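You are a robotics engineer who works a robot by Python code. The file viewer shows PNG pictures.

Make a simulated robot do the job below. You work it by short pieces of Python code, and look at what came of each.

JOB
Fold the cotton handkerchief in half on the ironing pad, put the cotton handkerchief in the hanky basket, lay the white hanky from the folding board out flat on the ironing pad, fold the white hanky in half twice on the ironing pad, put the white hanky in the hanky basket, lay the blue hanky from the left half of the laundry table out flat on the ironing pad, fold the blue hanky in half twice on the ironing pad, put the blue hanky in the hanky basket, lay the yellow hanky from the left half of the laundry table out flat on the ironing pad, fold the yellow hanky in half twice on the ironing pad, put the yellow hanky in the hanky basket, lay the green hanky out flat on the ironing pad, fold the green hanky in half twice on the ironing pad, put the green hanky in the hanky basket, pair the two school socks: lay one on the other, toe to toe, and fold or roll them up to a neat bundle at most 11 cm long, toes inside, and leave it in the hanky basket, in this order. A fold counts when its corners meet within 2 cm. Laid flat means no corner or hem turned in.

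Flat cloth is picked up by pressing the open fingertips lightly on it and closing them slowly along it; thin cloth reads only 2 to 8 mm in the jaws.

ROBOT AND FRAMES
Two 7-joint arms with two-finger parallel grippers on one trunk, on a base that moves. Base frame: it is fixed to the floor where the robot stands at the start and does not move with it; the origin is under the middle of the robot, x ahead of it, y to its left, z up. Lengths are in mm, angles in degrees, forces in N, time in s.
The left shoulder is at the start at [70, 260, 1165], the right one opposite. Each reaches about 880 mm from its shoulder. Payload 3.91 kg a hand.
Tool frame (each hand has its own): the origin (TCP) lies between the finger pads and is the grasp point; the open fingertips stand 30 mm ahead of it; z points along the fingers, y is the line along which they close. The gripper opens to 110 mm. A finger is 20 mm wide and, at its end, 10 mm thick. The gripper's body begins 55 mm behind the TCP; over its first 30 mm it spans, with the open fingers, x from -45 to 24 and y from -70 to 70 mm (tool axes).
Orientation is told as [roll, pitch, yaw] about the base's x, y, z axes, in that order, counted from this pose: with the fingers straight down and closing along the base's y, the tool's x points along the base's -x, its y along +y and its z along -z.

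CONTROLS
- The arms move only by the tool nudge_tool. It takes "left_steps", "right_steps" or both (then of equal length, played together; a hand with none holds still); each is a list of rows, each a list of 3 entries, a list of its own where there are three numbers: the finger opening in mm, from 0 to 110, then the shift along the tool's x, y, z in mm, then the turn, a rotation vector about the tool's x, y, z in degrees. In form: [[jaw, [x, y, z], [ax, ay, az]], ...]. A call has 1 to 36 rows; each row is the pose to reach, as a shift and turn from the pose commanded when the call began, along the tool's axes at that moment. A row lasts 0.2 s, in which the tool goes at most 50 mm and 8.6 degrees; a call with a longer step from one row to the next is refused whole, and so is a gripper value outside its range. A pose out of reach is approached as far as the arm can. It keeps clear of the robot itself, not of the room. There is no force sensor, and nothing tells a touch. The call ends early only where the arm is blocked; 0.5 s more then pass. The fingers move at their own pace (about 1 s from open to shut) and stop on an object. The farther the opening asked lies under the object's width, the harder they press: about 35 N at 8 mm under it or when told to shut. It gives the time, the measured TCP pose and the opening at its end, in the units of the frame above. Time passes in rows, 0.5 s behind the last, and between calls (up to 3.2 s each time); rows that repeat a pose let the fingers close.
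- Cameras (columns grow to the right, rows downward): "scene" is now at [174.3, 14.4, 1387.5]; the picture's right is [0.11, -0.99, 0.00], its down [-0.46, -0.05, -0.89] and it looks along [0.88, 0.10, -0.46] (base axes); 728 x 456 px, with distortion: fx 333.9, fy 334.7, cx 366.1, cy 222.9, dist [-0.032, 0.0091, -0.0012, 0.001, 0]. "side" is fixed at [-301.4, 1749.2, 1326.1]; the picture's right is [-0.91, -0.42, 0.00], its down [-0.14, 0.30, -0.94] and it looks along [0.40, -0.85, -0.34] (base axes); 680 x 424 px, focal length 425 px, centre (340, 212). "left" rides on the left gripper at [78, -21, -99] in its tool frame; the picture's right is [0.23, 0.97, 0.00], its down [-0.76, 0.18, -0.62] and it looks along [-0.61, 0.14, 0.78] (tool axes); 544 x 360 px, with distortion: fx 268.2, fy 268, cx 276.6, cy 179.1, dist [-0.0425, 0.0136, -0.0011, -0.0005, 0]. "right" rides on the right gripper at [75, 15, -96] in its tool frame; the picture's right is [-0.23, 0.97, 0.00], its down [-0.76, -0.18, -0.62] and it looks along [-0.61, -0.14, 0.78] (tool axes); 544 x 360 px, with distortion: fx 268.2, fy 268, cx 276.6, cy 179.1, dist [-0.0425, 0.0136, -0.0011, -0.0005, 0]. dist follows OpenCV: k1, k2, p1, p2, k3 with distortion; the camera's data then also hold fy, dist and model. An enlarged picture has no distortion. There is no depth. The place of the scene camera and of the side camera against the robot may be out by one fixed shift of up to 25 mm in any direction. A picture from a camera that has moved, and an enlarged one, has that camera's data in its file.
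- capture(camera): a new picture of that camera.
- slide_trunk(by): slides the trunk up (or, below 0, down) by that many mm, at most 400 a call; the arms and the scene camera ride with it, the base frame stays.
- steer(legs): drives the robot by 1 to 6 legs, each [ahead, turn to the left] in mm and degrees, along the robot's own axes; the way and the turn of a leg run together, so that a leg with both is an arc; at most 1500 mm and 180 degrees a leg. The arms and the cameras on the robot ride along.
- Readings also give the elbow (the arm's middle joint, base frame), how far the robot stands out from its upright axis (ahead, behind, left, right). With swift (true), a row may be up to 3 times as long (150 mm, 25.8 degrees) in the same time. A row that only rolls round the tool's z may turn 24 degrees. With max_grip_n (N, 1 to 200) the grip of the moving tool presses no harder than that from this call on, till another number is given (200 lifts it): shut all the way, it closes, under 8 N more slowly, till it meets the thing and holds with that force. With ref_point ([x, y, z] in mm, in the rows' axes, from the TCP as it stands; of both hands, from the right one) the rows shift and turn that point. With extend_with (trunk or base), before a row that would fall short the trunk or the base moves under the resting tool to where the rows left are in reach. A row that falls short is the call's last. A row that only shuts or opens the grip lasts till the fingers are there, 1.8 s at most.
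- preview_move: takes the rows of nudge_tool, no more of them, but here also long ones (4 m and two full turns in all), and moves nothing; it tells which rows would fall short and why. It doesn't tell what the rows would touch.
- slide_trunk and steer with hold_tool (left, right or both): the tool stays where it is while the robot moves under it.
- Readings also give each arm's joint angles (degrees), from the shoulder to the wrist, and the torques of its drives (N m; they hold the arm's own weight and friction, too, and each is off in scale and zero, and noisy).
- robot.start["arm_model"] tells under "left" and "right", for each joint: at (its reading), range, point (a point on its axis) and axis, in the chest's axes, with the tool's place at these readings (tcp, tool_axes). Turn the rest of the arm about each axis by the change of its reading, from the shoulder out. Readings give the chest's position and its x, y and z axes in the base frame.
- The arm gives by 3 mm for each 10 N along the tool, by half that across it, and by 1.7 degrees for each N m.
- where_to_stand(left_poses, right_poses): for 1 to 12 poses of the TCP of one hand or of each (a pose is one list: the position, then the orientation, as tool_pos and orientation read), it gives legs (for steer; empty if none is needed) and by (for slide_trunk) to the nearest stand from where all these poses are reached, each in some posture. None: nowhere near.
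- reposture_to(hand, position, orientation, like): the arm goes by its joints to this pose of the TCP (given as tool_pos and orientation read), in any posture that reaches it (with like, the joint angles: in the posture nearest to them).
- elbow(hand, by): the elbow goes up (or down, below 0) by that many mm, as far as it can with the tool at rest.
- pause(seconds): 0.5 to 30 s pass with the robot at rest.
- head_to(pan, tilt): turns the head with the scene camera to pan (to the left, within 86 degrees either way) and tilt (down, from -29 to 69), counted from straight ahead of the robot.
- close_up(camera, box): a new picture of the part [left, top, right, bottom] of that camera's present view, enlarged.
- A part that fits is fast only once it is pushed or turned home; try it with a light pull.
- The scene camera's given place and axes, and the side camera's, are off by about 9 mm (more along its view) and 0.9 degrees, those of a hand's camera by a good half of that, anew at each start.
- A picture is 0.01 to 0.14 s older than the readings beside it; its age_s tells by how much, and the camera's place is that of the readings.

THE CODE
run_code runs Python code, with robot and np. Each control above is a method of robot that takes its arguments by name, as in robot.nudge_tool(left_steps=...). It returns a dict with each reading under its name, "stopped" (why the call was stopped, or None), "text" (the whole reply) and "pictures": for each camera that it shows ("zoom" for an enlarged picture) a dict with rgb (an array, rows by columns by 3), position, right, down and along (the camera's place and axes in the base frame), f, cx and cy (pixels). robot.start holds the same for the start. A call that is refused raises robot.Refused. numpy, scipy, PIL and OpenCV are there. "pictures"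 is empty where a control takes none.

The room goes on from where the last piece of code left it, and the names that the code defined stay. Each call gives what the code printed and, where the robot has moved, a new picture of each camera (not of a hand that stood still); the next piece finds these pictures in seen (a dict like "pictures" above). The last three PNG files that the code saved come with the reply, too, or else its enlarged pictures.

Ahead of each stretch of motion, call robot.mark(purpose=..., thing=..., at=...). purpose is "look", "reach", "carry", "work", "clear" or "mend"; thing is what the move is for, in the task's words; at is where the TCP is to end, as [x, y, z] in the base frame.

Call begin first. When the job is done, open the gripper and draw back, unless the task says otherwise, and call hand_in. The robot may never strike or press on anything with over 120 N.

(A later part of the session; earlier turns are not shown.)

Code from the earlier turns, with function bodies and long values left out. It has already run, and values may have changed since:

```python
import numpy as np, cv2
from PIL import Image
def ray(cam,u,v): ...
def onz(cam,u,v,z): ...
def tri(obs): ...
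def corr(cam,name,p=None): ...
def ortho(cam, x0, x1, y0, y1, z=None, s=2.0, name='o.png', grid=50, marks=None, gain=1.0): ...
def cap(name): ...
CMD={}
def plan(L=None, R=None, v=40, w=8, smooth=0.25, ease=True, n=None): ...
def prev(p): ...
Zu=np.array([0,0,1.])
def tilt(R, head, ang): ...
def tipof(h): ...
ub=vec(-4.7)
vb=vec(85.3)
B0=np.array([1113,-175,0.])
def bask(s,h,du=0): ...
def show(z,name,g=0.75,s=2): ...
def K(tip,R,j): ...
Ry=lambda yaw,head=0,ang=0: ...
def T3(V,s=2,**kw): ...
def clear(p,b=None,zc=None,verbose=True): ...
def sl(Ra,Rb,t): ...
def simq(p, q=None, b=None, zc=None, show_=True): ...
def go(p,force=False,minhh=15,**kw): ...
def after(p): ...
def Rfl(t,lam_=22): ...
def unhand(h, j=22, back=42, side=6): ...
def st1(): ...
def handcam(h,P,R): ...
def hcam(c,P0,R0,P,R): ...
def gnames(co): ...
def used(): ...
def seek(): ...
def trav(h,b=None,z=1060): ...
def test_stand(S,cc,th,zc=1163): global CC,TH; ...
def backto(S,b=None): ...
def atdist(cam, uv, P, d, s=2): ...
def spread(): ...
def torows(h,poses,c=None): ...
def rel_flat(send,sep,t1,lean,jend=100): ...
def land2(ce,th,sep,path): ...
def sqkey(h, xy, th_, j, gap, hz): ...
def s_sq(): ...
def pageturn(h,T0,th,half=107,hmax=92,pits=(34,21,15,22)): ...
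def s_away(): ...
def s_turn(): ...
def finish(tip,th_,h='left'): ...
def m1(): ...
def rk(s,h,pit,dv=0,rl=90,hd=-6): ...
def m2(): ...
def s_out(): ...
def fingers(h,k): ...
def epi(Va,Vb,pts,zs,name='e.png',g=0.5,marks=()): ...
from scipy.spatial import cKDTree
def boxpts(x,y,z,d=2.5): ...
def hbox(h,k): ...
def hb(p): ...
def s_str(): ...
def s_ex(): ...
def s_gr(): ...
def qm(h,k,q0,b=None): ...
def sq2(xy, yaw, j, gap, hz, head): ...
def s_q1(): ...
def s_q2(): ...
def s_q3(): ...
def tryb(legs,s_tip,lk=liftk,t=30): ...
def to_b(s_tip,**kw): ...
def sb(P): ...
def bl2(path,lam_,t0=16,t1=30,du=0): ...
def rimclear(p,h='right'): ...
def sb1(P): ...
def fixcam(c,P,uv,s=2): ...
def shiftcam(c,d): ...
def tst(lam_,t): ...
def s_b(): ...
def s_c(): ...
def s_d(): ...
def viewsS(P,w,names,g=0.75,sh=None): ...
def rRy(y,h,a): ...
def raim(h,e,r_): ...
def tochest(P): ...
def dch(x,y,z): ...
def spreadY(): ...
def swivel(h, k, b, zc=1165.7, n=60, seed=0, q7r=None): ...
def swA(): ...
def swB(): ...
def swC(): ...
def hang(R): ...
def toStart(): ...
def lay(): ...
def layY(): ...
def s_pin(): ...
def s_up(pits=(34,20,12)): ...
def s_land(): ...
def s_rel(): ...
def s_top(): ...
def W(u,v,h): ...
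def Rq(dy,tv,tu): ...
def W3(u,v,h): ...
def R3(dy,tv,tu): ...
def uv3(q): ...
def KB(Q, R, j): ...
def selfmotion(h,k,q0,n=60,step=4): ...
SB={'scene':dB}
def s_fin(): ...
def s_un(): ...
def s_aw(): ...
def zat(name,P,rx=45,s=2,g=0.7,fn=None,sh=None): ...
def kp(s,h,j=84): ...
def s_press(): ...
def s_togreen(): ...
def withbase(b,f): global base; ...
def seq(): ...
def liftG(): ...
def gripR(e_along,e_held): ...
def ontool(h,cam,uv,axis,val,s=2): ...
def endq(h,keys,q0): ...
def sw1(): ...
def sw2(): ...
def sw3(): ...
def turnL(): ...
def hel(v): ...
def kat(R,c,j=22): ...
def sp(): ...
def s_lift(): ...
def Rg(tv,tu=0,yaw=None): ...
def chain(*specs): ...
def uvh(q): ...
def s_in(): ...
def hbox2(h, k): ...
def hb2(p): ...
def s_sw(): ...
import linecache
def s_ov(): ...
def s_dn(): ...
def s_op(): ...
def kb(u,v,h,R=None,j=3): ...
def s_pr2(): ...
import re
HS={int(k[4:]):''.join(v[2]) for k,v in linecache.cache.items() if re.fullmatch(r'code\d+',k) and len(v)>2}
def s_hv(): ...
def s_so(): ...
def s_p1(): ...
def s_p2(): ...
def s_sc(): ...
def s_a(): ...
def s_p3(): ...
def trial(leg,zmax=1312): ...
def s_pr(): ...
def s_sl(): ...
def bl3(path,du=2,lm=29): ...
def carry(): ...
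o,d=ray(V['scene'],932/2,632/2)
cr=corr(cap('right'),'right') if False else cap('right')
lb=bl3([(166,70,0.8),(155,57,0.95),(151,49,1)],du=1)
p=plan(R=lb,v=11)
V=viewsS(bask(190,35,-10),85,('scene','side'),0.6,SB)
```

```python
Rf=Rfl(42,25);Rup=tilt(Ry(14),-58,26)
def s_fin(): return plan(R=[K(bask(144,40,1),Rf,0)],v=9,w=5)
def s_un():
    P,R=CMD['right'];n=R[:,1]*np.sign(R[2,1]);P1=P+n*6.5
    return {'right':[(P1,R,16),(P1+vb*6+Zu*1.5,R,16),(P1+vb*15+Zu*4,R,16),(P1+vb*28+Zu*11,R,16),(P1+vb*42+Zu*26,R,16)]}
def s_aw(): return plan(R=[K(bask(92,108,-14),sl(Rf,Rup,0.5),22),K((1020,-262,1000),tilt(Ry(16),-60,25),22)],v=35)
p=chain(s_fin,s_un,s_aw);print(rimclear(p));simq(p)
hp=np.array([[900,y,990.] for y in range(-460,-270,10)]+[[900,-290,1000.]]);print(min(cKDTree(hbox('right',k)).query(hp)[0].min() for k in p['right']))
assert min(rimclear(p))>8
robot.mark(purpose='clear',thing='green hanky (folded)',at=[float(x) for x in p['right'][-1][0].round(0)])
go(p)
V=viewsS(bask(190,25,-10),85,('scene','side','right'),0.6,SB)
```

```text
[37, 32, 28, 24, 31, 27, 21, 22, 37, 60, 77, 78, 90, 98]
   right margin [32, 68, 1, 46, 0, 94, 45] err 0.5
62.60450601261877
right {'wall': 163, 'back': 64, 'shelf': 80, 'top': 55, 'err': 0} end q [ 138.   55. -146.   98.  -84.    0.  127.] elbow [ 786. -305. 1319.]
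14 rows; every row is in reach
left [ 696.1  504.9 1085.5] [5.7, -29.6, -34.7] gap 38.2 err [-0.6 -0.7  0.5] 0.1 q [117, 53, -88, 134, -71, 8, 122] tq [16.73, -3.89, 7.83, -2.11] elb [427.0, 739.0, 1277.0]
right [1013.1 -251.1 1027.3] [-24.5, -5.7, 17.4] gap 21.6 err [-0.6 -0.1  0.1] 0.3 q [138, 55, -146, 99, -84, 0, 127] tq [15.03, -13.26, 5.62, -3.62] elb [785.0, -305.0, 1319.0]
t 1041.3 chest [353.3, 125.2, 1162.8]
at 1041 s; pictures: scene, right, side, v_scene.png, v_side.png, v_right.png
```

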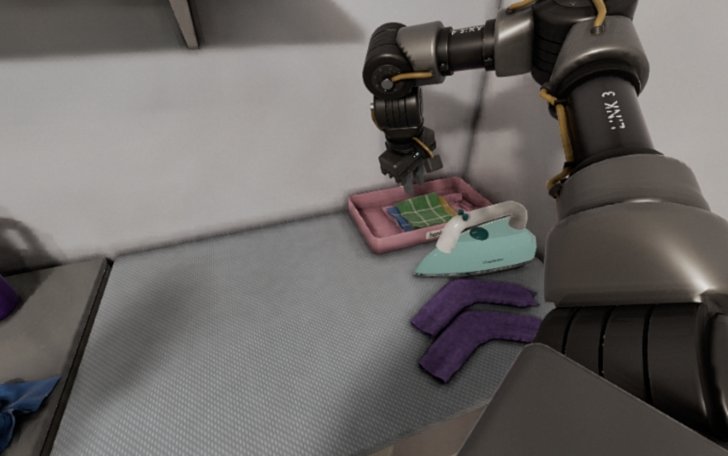

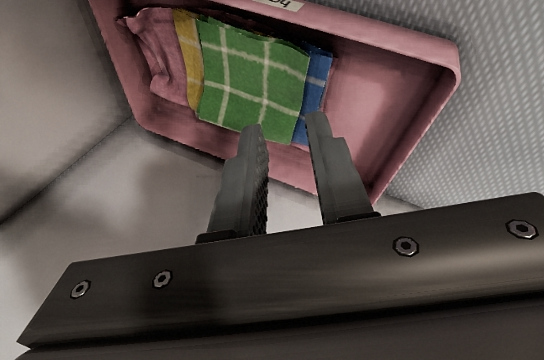

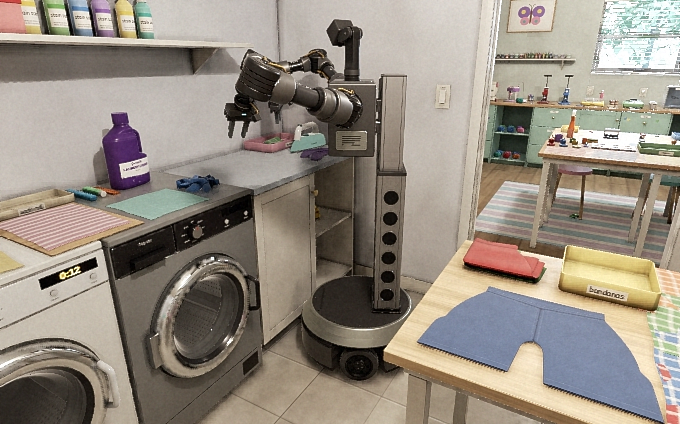

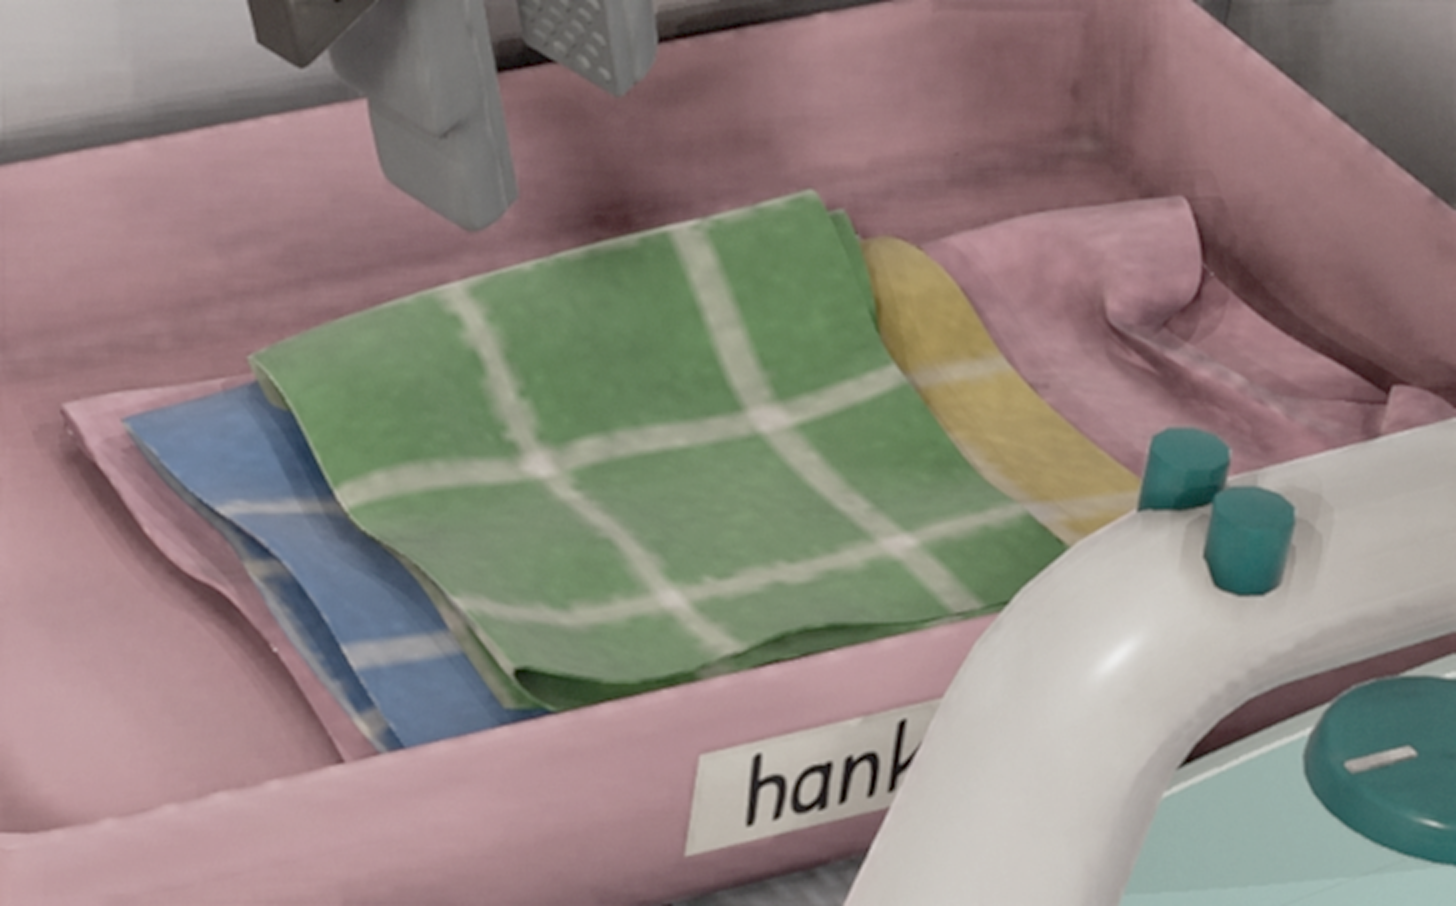

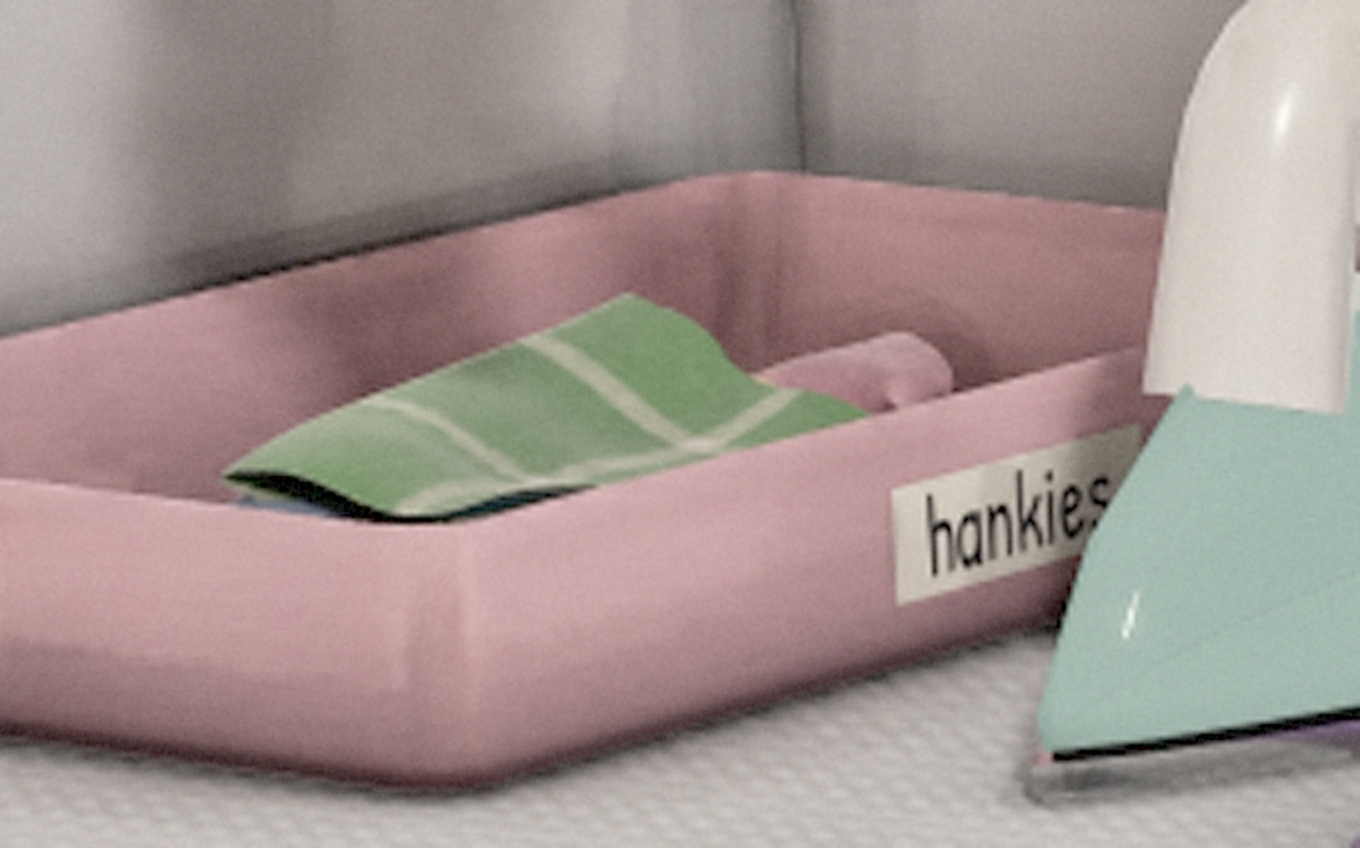

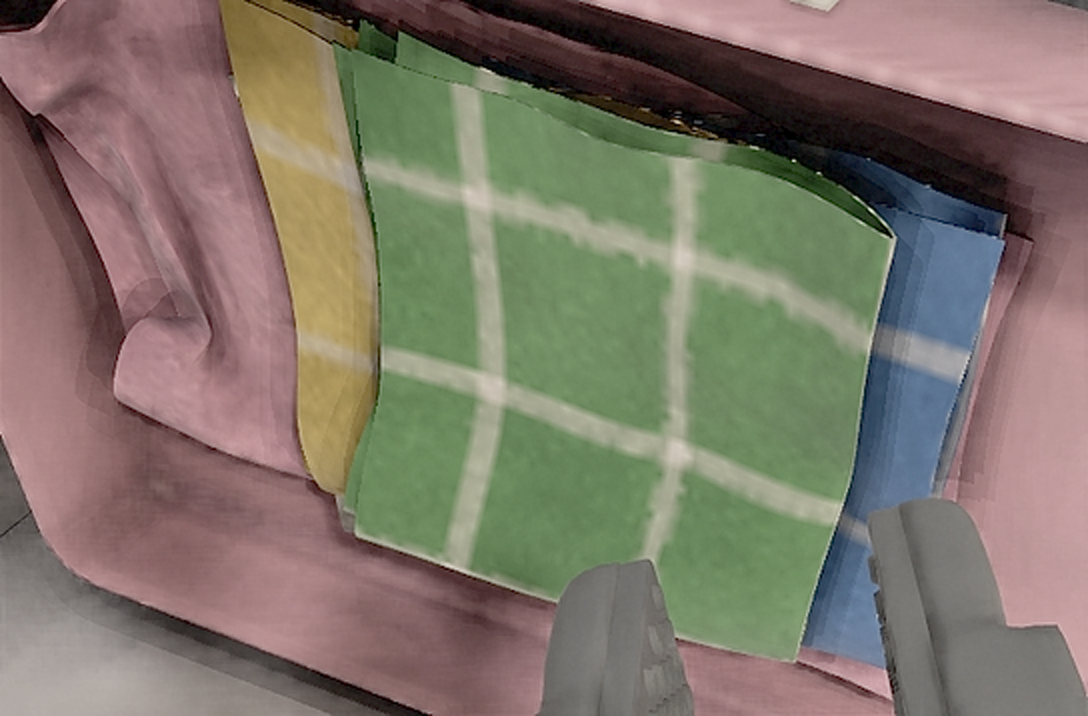

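```python
z1=zat('right',onz(V['right'],365/2,45/2,865),40,fn='z1.png',g=0.55)
z2=zat('right',onz(V['right'],880/2,225/2,868),40,fn='z2.png',g=0.55)
z3=zat('right',bask(310,10,-10),75,fn='z3.png',g=0.55)
print(sb1(T3(V,scene=(514,668),right=(895,237))[0]),T3(V,scene=(514,668),right=(895,237))[1])
print(sb1(T3(V,scene=(815,191),right=(354,533),side=(631,293))[0]),sb1(T3(V,scene=(248,356),right=(797,661),side=(224,473))[0]))
```

```text
[115.7 -65.7  33.8] [0.3, 0.3]
[236.8  42.4  44.2] [120.8  52.5  25.2]
at 1041 s; pictures: z1.png, z2.png, z3.png
```

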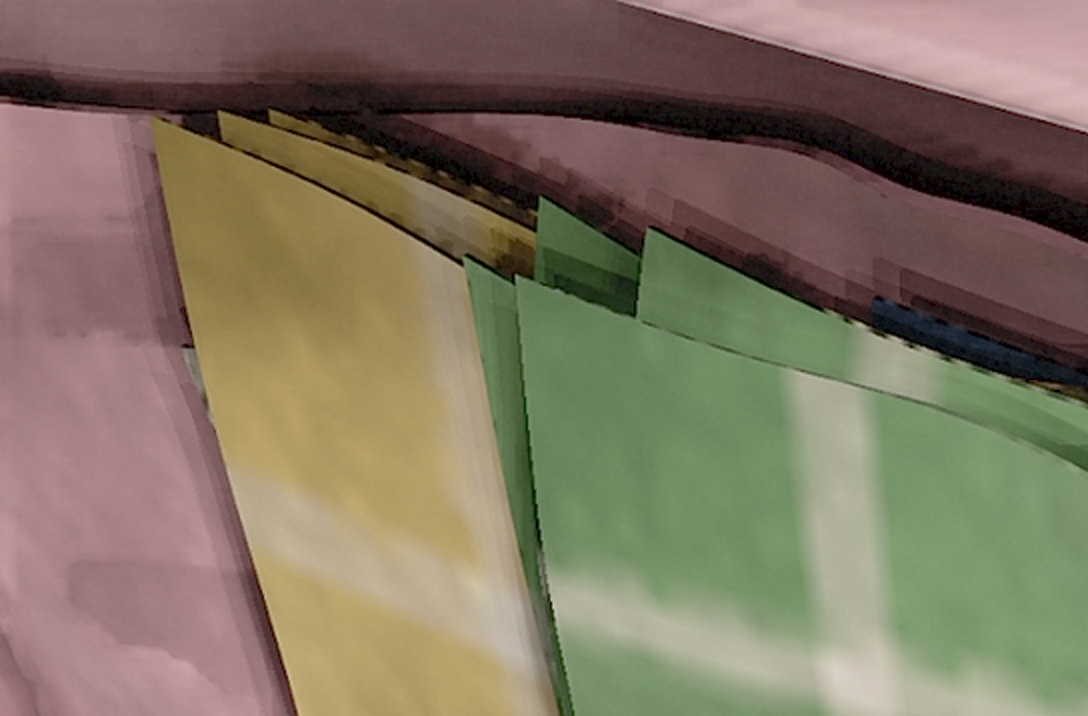

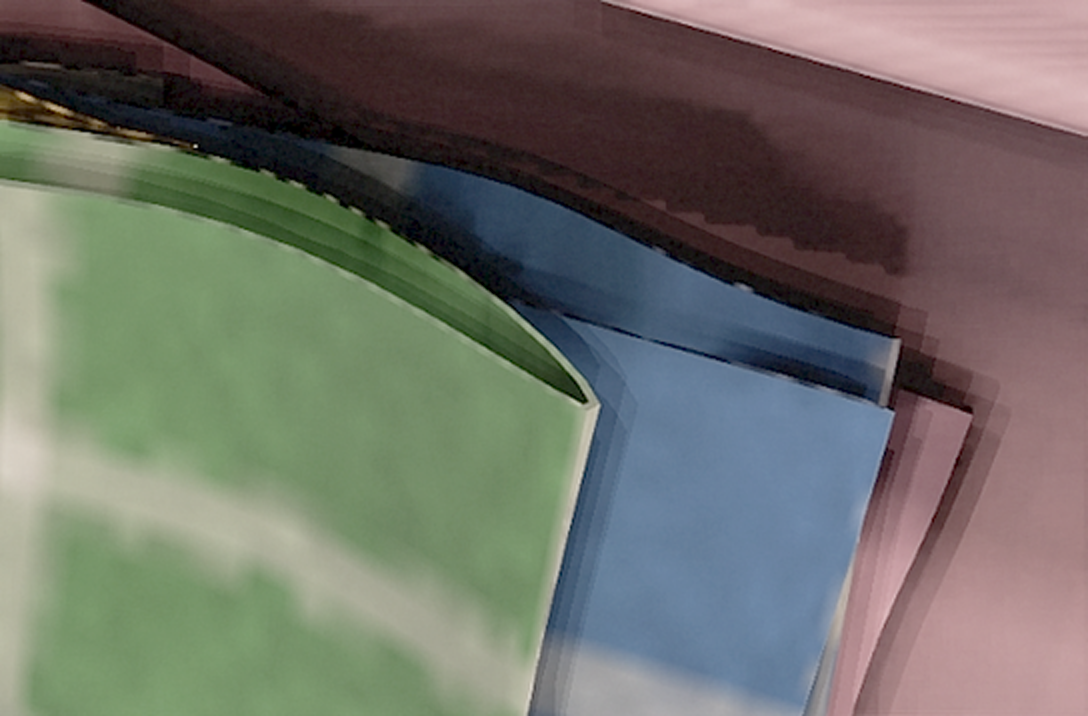

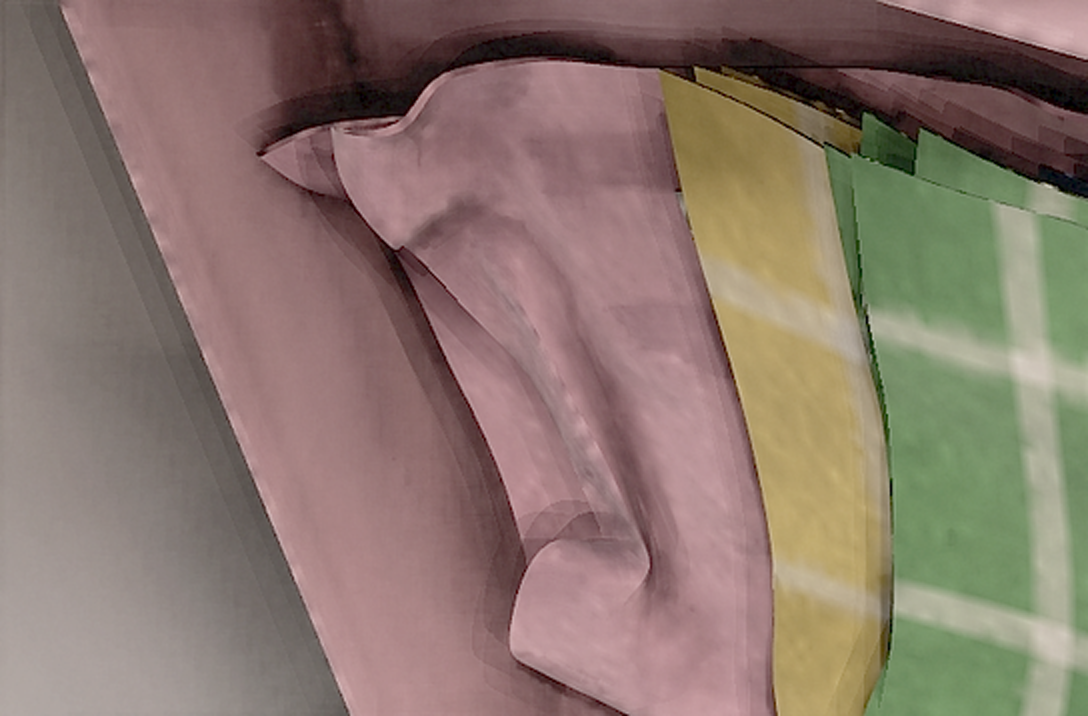

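```python
pts=[sb1(onz(z1,u/2,v/2,843+h)) for u,v,h in[(465,256,20),(515,276,25),(541,196,21),(648,227,23)]];print(pts)
V=viewsS(np.array([775,-265,845.]),135,('scene','side'),0.6,SB)
raw=ortho(V['scene'],640,940,-470,-70,z=846,s=3,name='o.png',grid=50,gain=1.6)
```

```text
[array([240.4, -64.9,  20. ]), array([232.7, -67. ,  25. ]), array([232.4, -71. ,  21. ]), array([222.3, -72. ,  23. ])]
at 1041 s; pictures: v_scene.png, v_side.png, o.png
```

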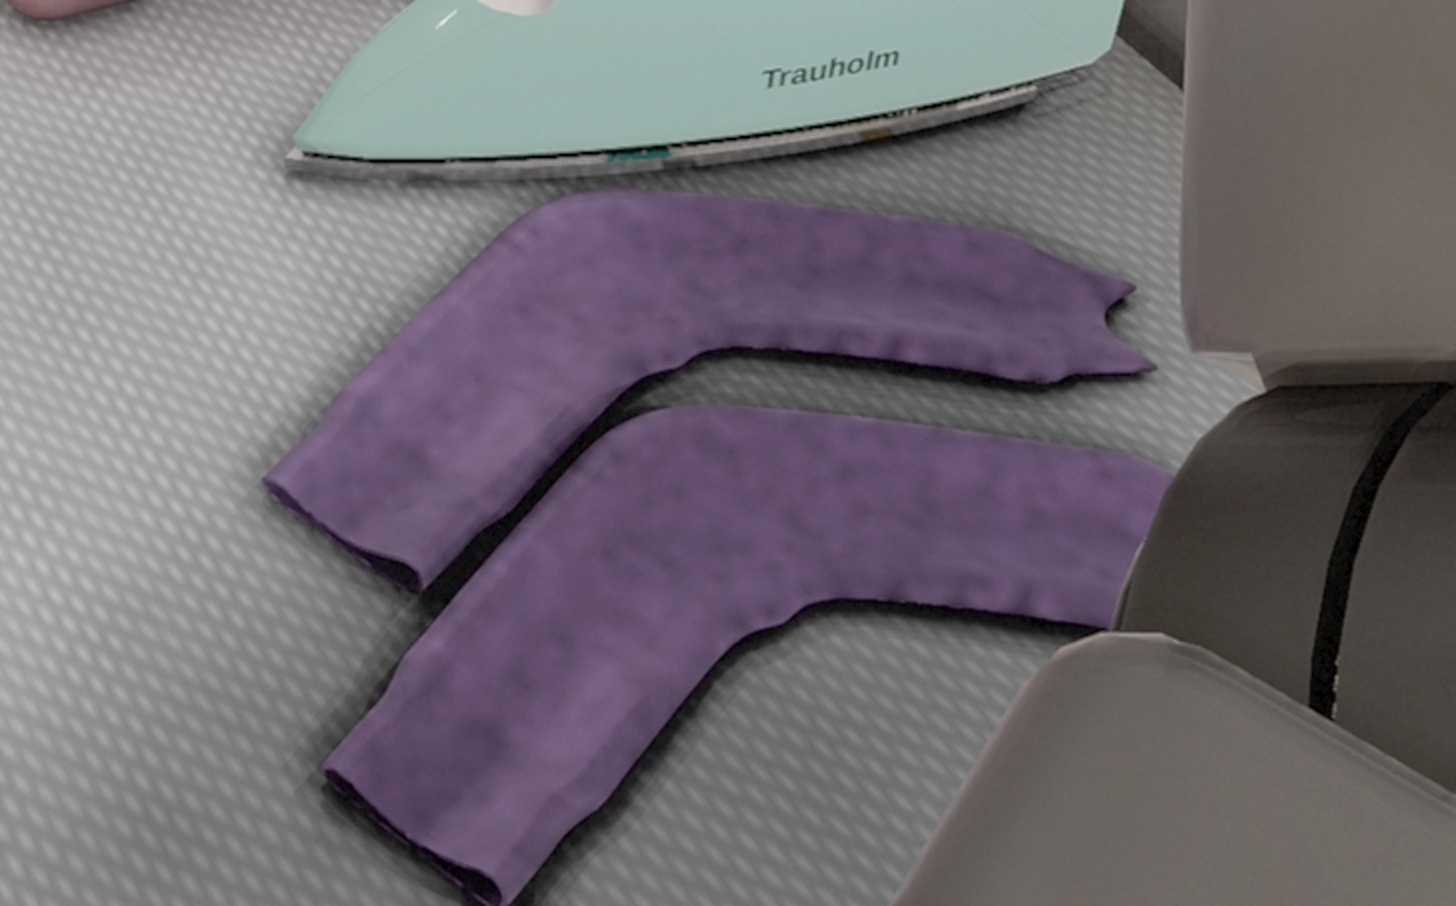

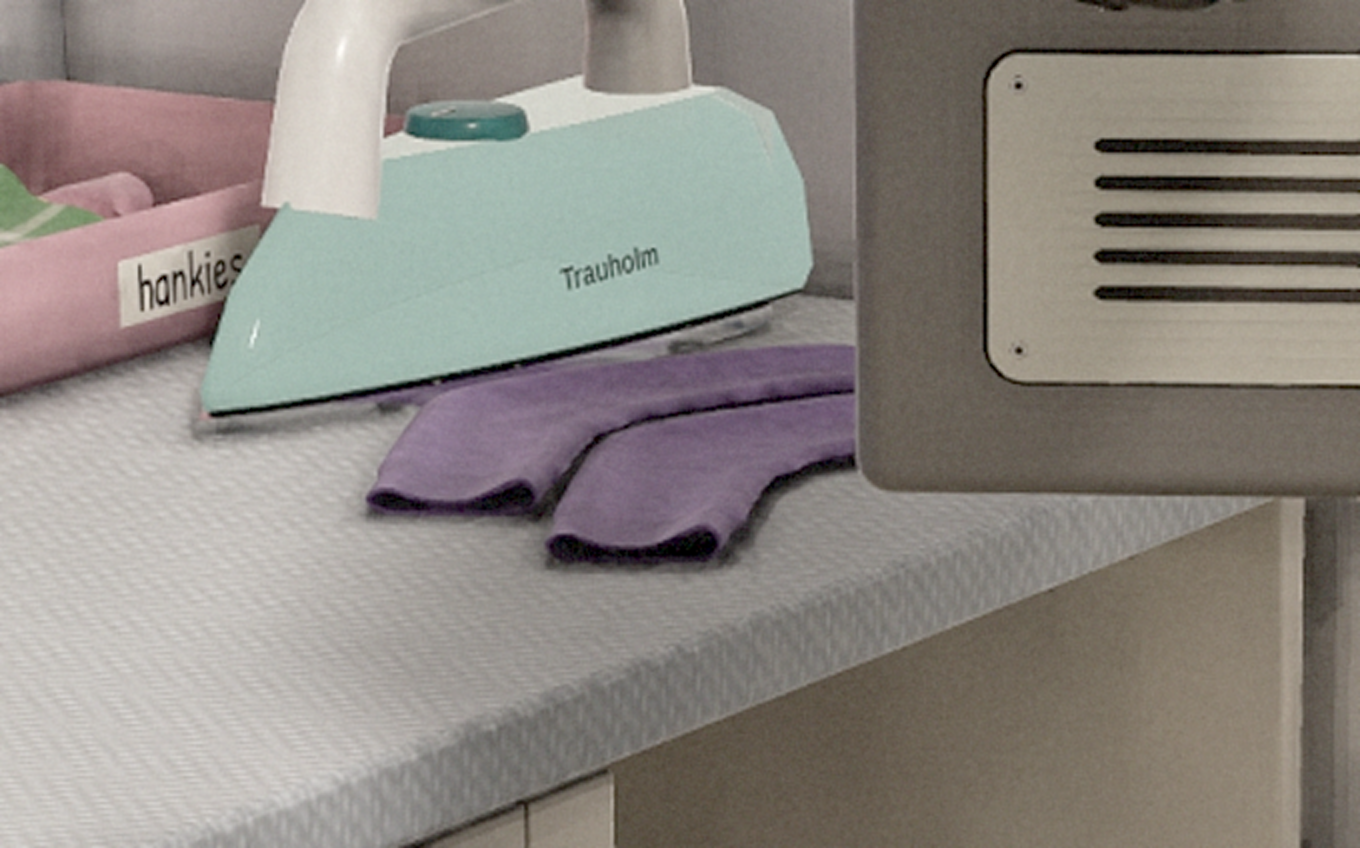

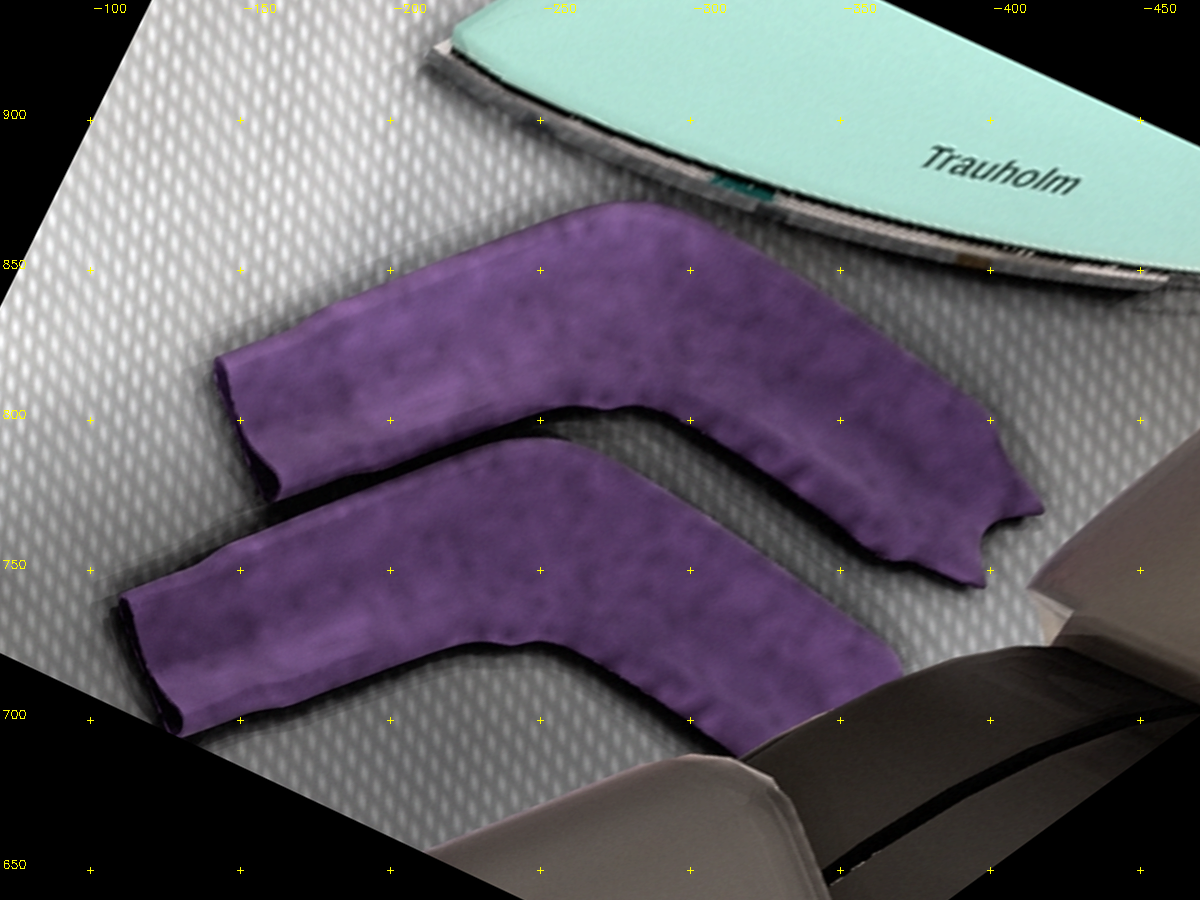

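```python
c=cap('right');print(sb1(np.array(c['position'])),sb1(tipof('right')))
Pc=bask(232,22,-69)
z1=zat('right',Pc,46,fn='z1.png',g=0.55)
z4=zat('right',bask(180,25,-55),75,fn='z4.png',g=0.55)
zs=zat('scene',bask(190,25,-60),30,fn='z5.png',g=0.5,sh=SB)
```

```text
[  68.4 -182.2  257.4] [ 94.3 -85.6 157. ]
at 1041 s; pictures: z1.png, z4.png, z5.png
```

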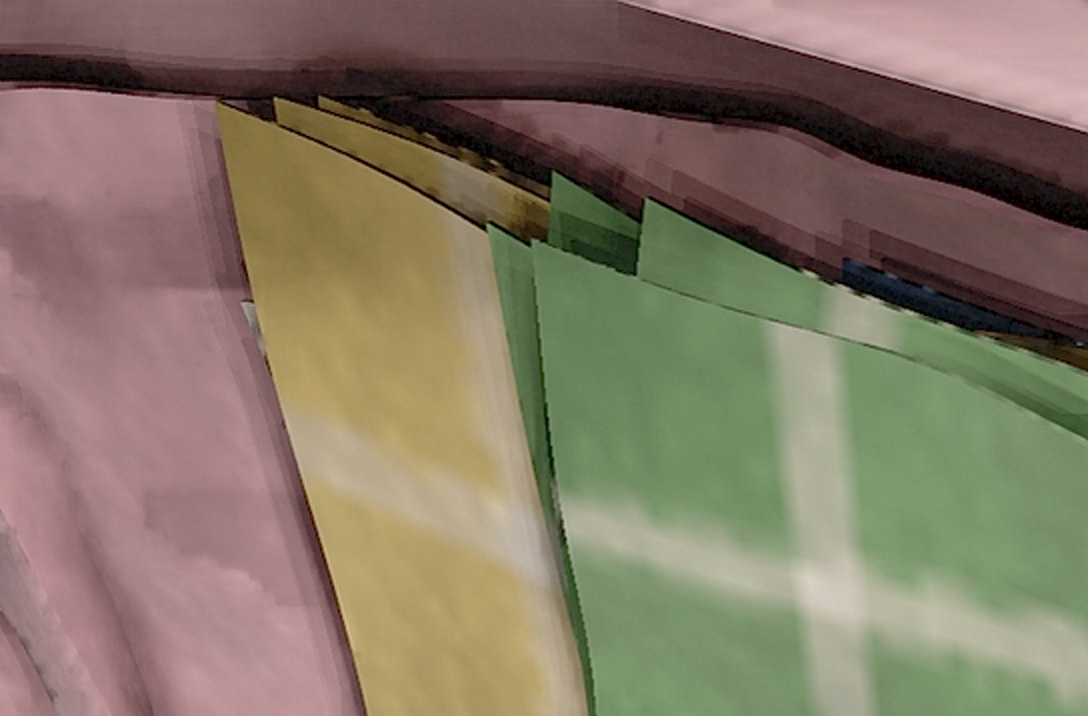

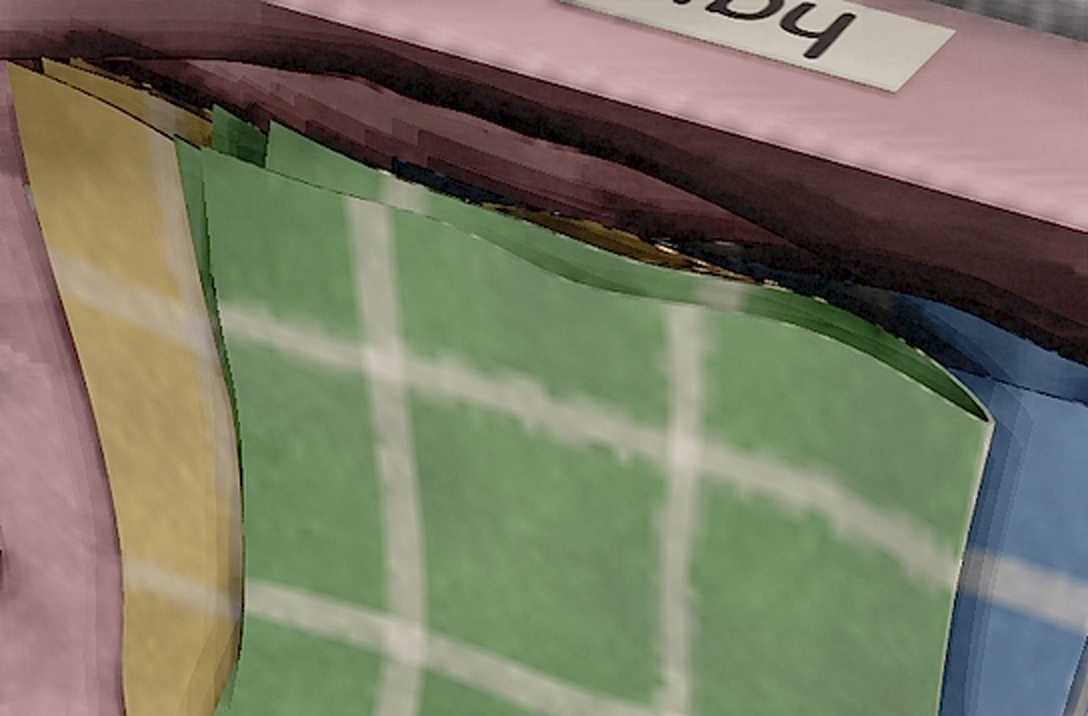

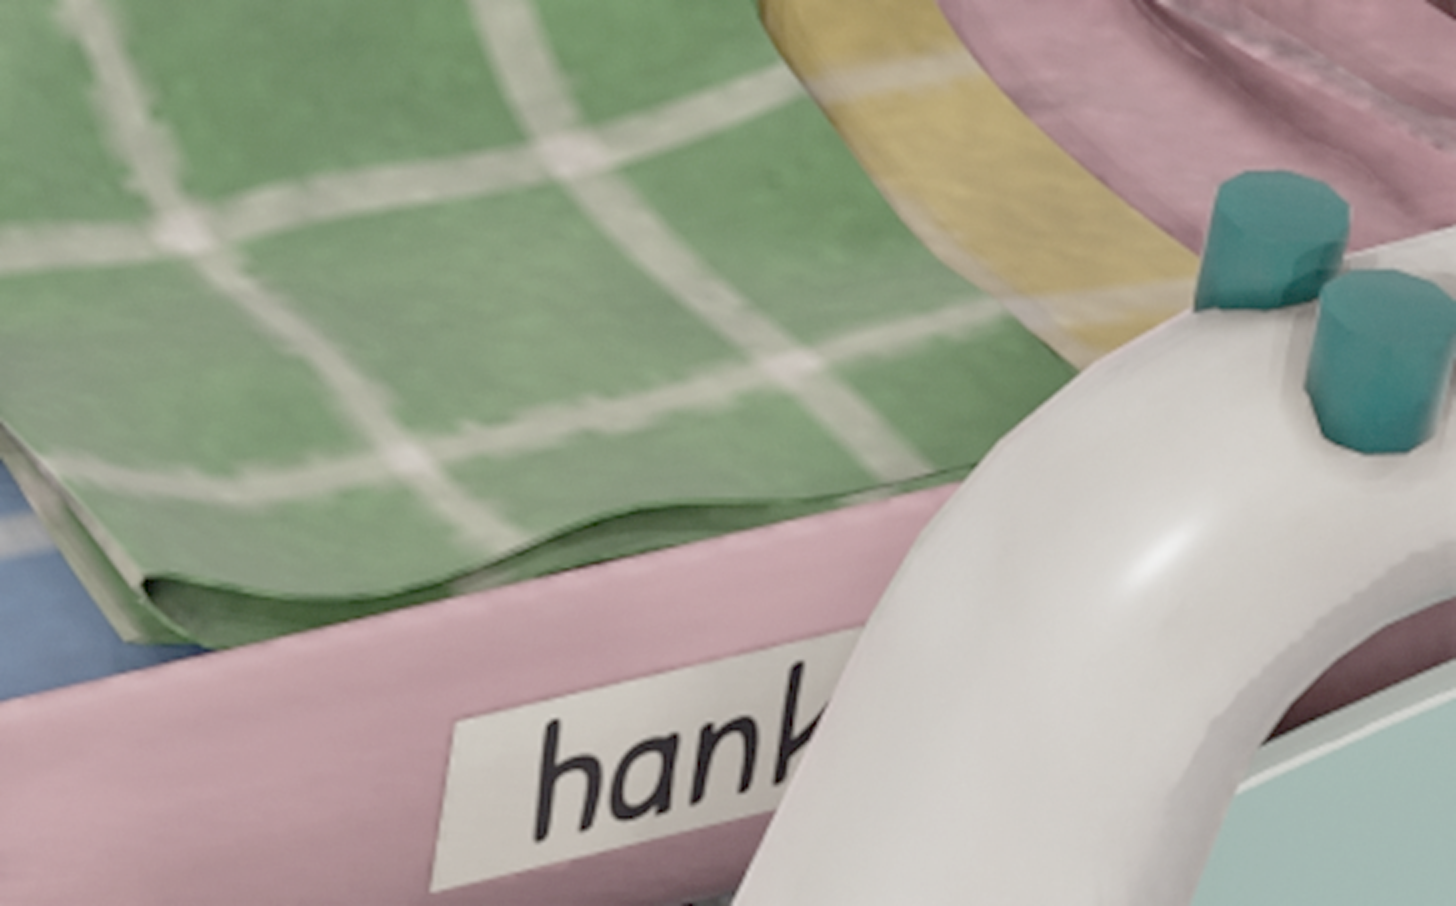

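```python
zA=z1
Rr=CMD['right'][1]
cands=[]
for tp,R_ in [((1000,-180,1005),tilt(Ry(14),-68,27)),((995,-185,1010),tilt(Ry(10),-70,27)),((1000,-180,1005),tilt(Ry(18),-66,30))]:
    p=plan(R=[K(tp,R_,22)],v=30);print(tp);simq(p);clear(p) if False else None
    k=p['right'][-1];cp=k[0]+k[1]@np.array([75,15,-96.]);d=k[1].T@(Pc-cp);print(sb1(cp),'px',276.6+268*(d@np.array([-.23,.97,0]))/(d@np.array([-.61,-.14,.78])),179+268*(d@np.array([-.76,-.18,-.62]))/(d@np.array([-.61,-.14,.78])))
    _=prev(p)
print(HS[547][:1500]); print(HS[548][:1500]); print(HS[549][:1500]); print(HS[550][:1500])
```

```text
(1000, -180, 1005)
   right margin [32, 65, 1, 40, 0, 107, 28] err 0.3
[ -24.6 -212.5  262.8] px 159.46745776784314 39.4283464842384
5 rows; every row is in reach
(995, -185, 1010)
   right margin [32, 65, 1, 40, 0, 106, 24] err 0.4
[ -25.1 -215.8  266.6] px 171.01248054383262 53.6470262359414
5 rows; every row is in reach
(1000, -180, 1005)
   right margin [32, 64, 1, 38, 0, 110, 29] err 0.4
[ -23.2 -216.   259.7] px 166.5755040569215 22.594163930945882
5 rows; every row is in reach
at 1041 s; pictures: scene, side
```

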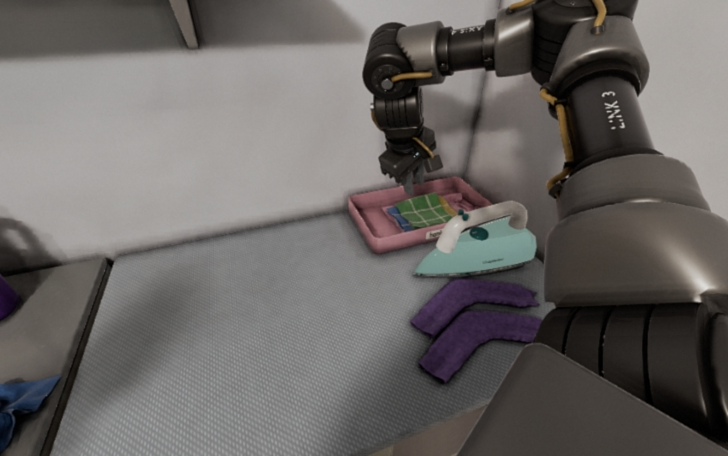

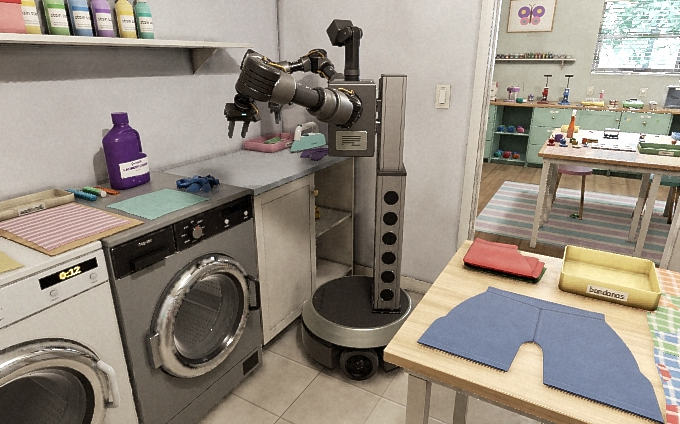

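```python
p=plan(R=[K((1012,-182,1010),tilt(Ry(10),-70,27),26)],v=30)
robot.mark(purpose='clear',thing='green hanky (folded)',at=[float(x) for x in p['right'][-1][0].round(0)])
go(p)
zB=zat('right',Pc,46,fn='z1.png',g=0.55)
```

```text
right {'wall': 179, 'back': 155, 'shelf': 60, 'top': 203, 'err': 0} end q [ 134.   41. -145.  100.  -84.    9.  145.] elbow [ 817. -222. 1351.]
4 rows; every row is in reach
left [ 695.8  504.3 1085.8] [5.7, -29.6, -34.7] gap 38.2 err [-0.9 -1.3  0.8] 0.1 q [116, 53, -88, 134, -71, 8, 122] tq [17.34, -3.37, 7.74, -2.09] elb [427.0, 739.0, 1278.0]
right [1006.  -170.6 1036.3] [-26.6, -4.7, 11.3] gap 25.6 err [-1.3 -1.4 -0.4] 0.3 q [134, 41, -145, 100, -84, 9, 145] tq [18.77, -8.78, 5.08, -4.09] elb [816.0, -225.0, 1351.0]
t 1042.8 chest [352.9, 124.8, 1164.2]
at 1043 s; pictures: scene, right, side, z1.png
```

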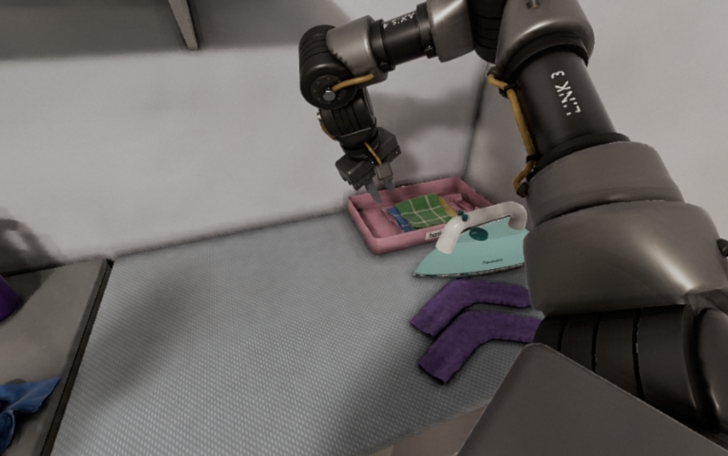

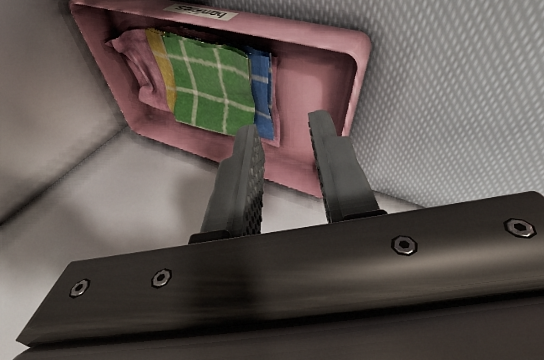

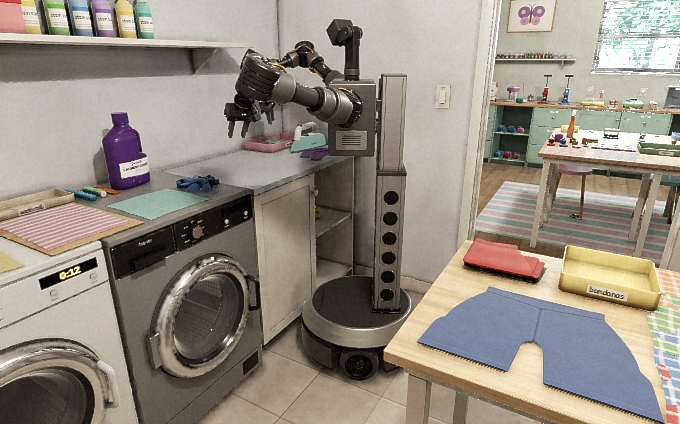

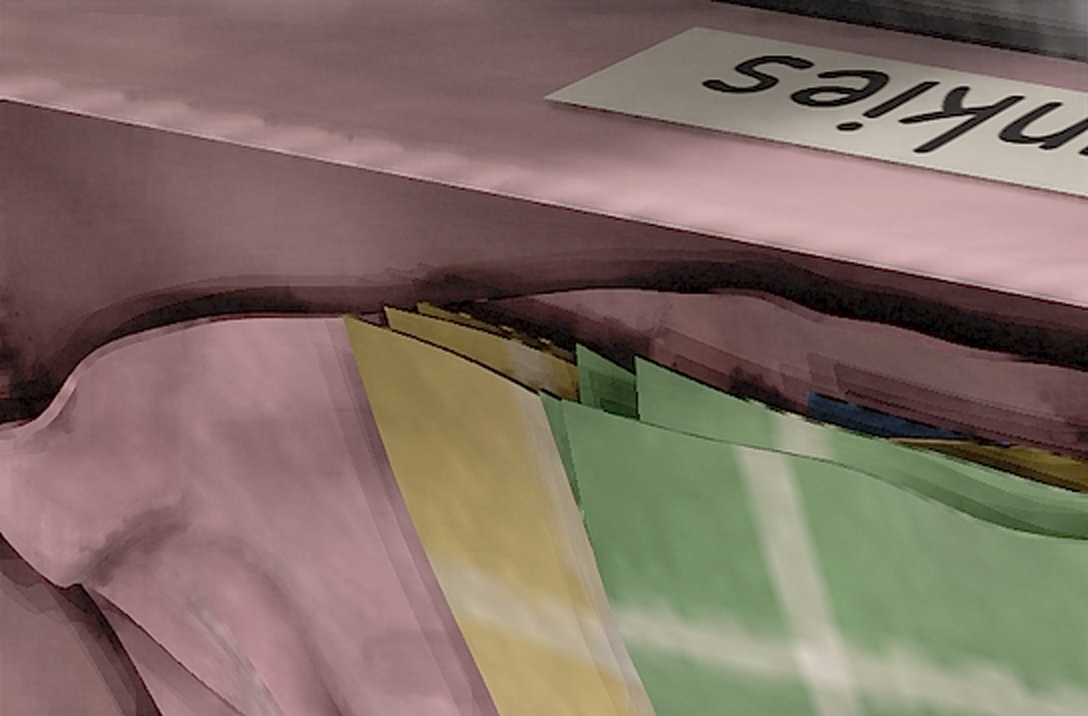

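```python
A_=[(487,224),(532,240),(553,171),(646,197)];B_=[(540,390),(561,398),(577,342),(636,355)]
Q=[tri([(zA,a[0]/2,a[1]/2),(zB,b[0]/2,b[1]/2)]) for a,b in zip(A_,B_)]
for q,e in Q: print(sb1(q),e)
Q=np.array([q for q,e in Q]);print(np.linalg.norm(Q[:,None]-Q[None],axis=2).round(1))
for a,b in[((217,99),(344,316)),((274,97),(384,306)),((319,96),(419,303))]:
    q,e=tri([(zA,a[0]/2,a[1]/2),(zB,b[0]/2,b[1]/2)]);print('yellow',sb1(q),e)
def crop(z,c,r=45,s=6):
    im=Image.fromarray(np.clip(255*(z['rgb']/255.)**0.55,0,255).astype(np.uint8));return im.crop((c[0]-r*1.5,c[1]-r,c[0]+r*1.5,c[1]+r)).resize((int(3*r*s),2*r*s),Image.BICUBIC)
a=crop(zA,(280,105),40,5);b=crop(zB,(295,185),40,5);im=Image.new('RGB',(1200,400));im.paste(a,(0,0));im.paste(b,(600,0));im.save('c.png')
```

```text
[246.3 -60.7  12. ] [0.1, 0.1]
[238.1 -63.1  17.2] [0.1, 0.1]
[238.5 -66.8  12.3] [0.1, 0.1]
[226.9 -68.6  16.2] [0.1, 0.1]
[[ 0.  10.   9.9 21.4]
 [10.   0.   6.1 12.5]
 [ 9.9  6.1  0.  12.4]
 [21.4 12.5 12.4  0. ]]
yellow [276.5 -62.5   7.8] [0.3, 0.3]
yellow [270.6 -63.9   7.2] [0.1, 0.1]
yellow [267.1 -64.2   5.5] [0.1, 0.1]
at 1043 s; pictures: c.png
```

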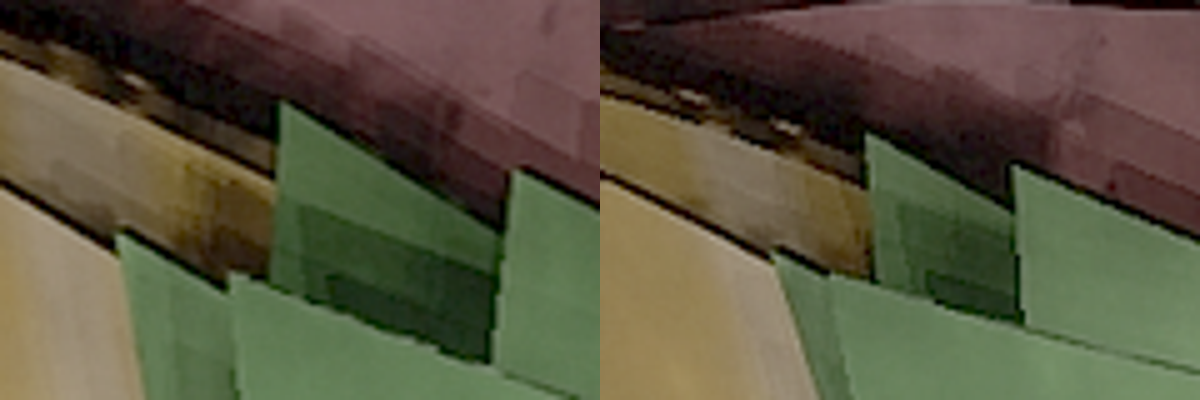

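```python
HS={int(k[4:]):''.join(v[2]) for k,v in linecache.cache.items() if re.fullmatch(r'code\d+',k) and len(v)>2}
for k in sorted(HS):
    m=re.findall(r"robot\.mark\(purpose='mend',thing='([^']*)'",HS[k])
    if m: print(k,m)
```

```text
32 ['press the corner of the cotton handkerchief flat']
41 ['cotton handkerchief']
47 ['cotton handkerchief: take a corner with the left hand']
57 ['cotton handkerchief: take the next corner with the right hand']
70 ['cotton handkerchief: spread it between both hands']
89 ['cotton handkerchief: regrip both layers']
112 ['smooth the cotton handkerchief in the basket']
120 ['cotton handkerchief']
121 ['cotton handkerchief']
125 ['cotton handkerchief']
126 ['cotton handkerchief']
128 ['cotton handkerchief']
129 ['cotton handkerchief']
137 ['cotton handkerchief']
195 ['white hanky']
196 ['white hanky']
198 ['white hanky']
209 ['white hanky: grip the end of its first crease for the second fold']
220 ['white hanky: turn the hanging strip, crease toward the left hand']
223 ['white hanky: take the other end of the first crease']
225 ['white hanky: take the other end of the first crease']
231 ['white hanky: level the first crease to lay the strip down again']
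253 ['white hanky (folded): grip all layers at its near edge']
310 ['blue hanky']
334 ['blue hanky']
354 ['blue hanky']
364 ['blue hanky']
373 ['blue hanky: tucked inner corner']
377 ['blue hanky: tucked inner corner']
379 ['blue hanky: tucked inner corner']
382 ['blue hanky: stroke the inner corner out']
419 ['blue hanky: bring its corners together again']
436 ['yellow hanky']
462 ['yellow hanky']
474 ['yellow hanky: take the twist out, hang it by the left corner']
559 ['green hanky']
584 ['green hanky: the next corner']
605 ['green hanky: lift the flopped corner']
607 ['green hanky: lift the flopped corner']
615 ['green hanky: stroke out the pleat']
628 ['green hanky: press the ridge flat']
at 1043 s; pictures: none, as the robot has not moved
```

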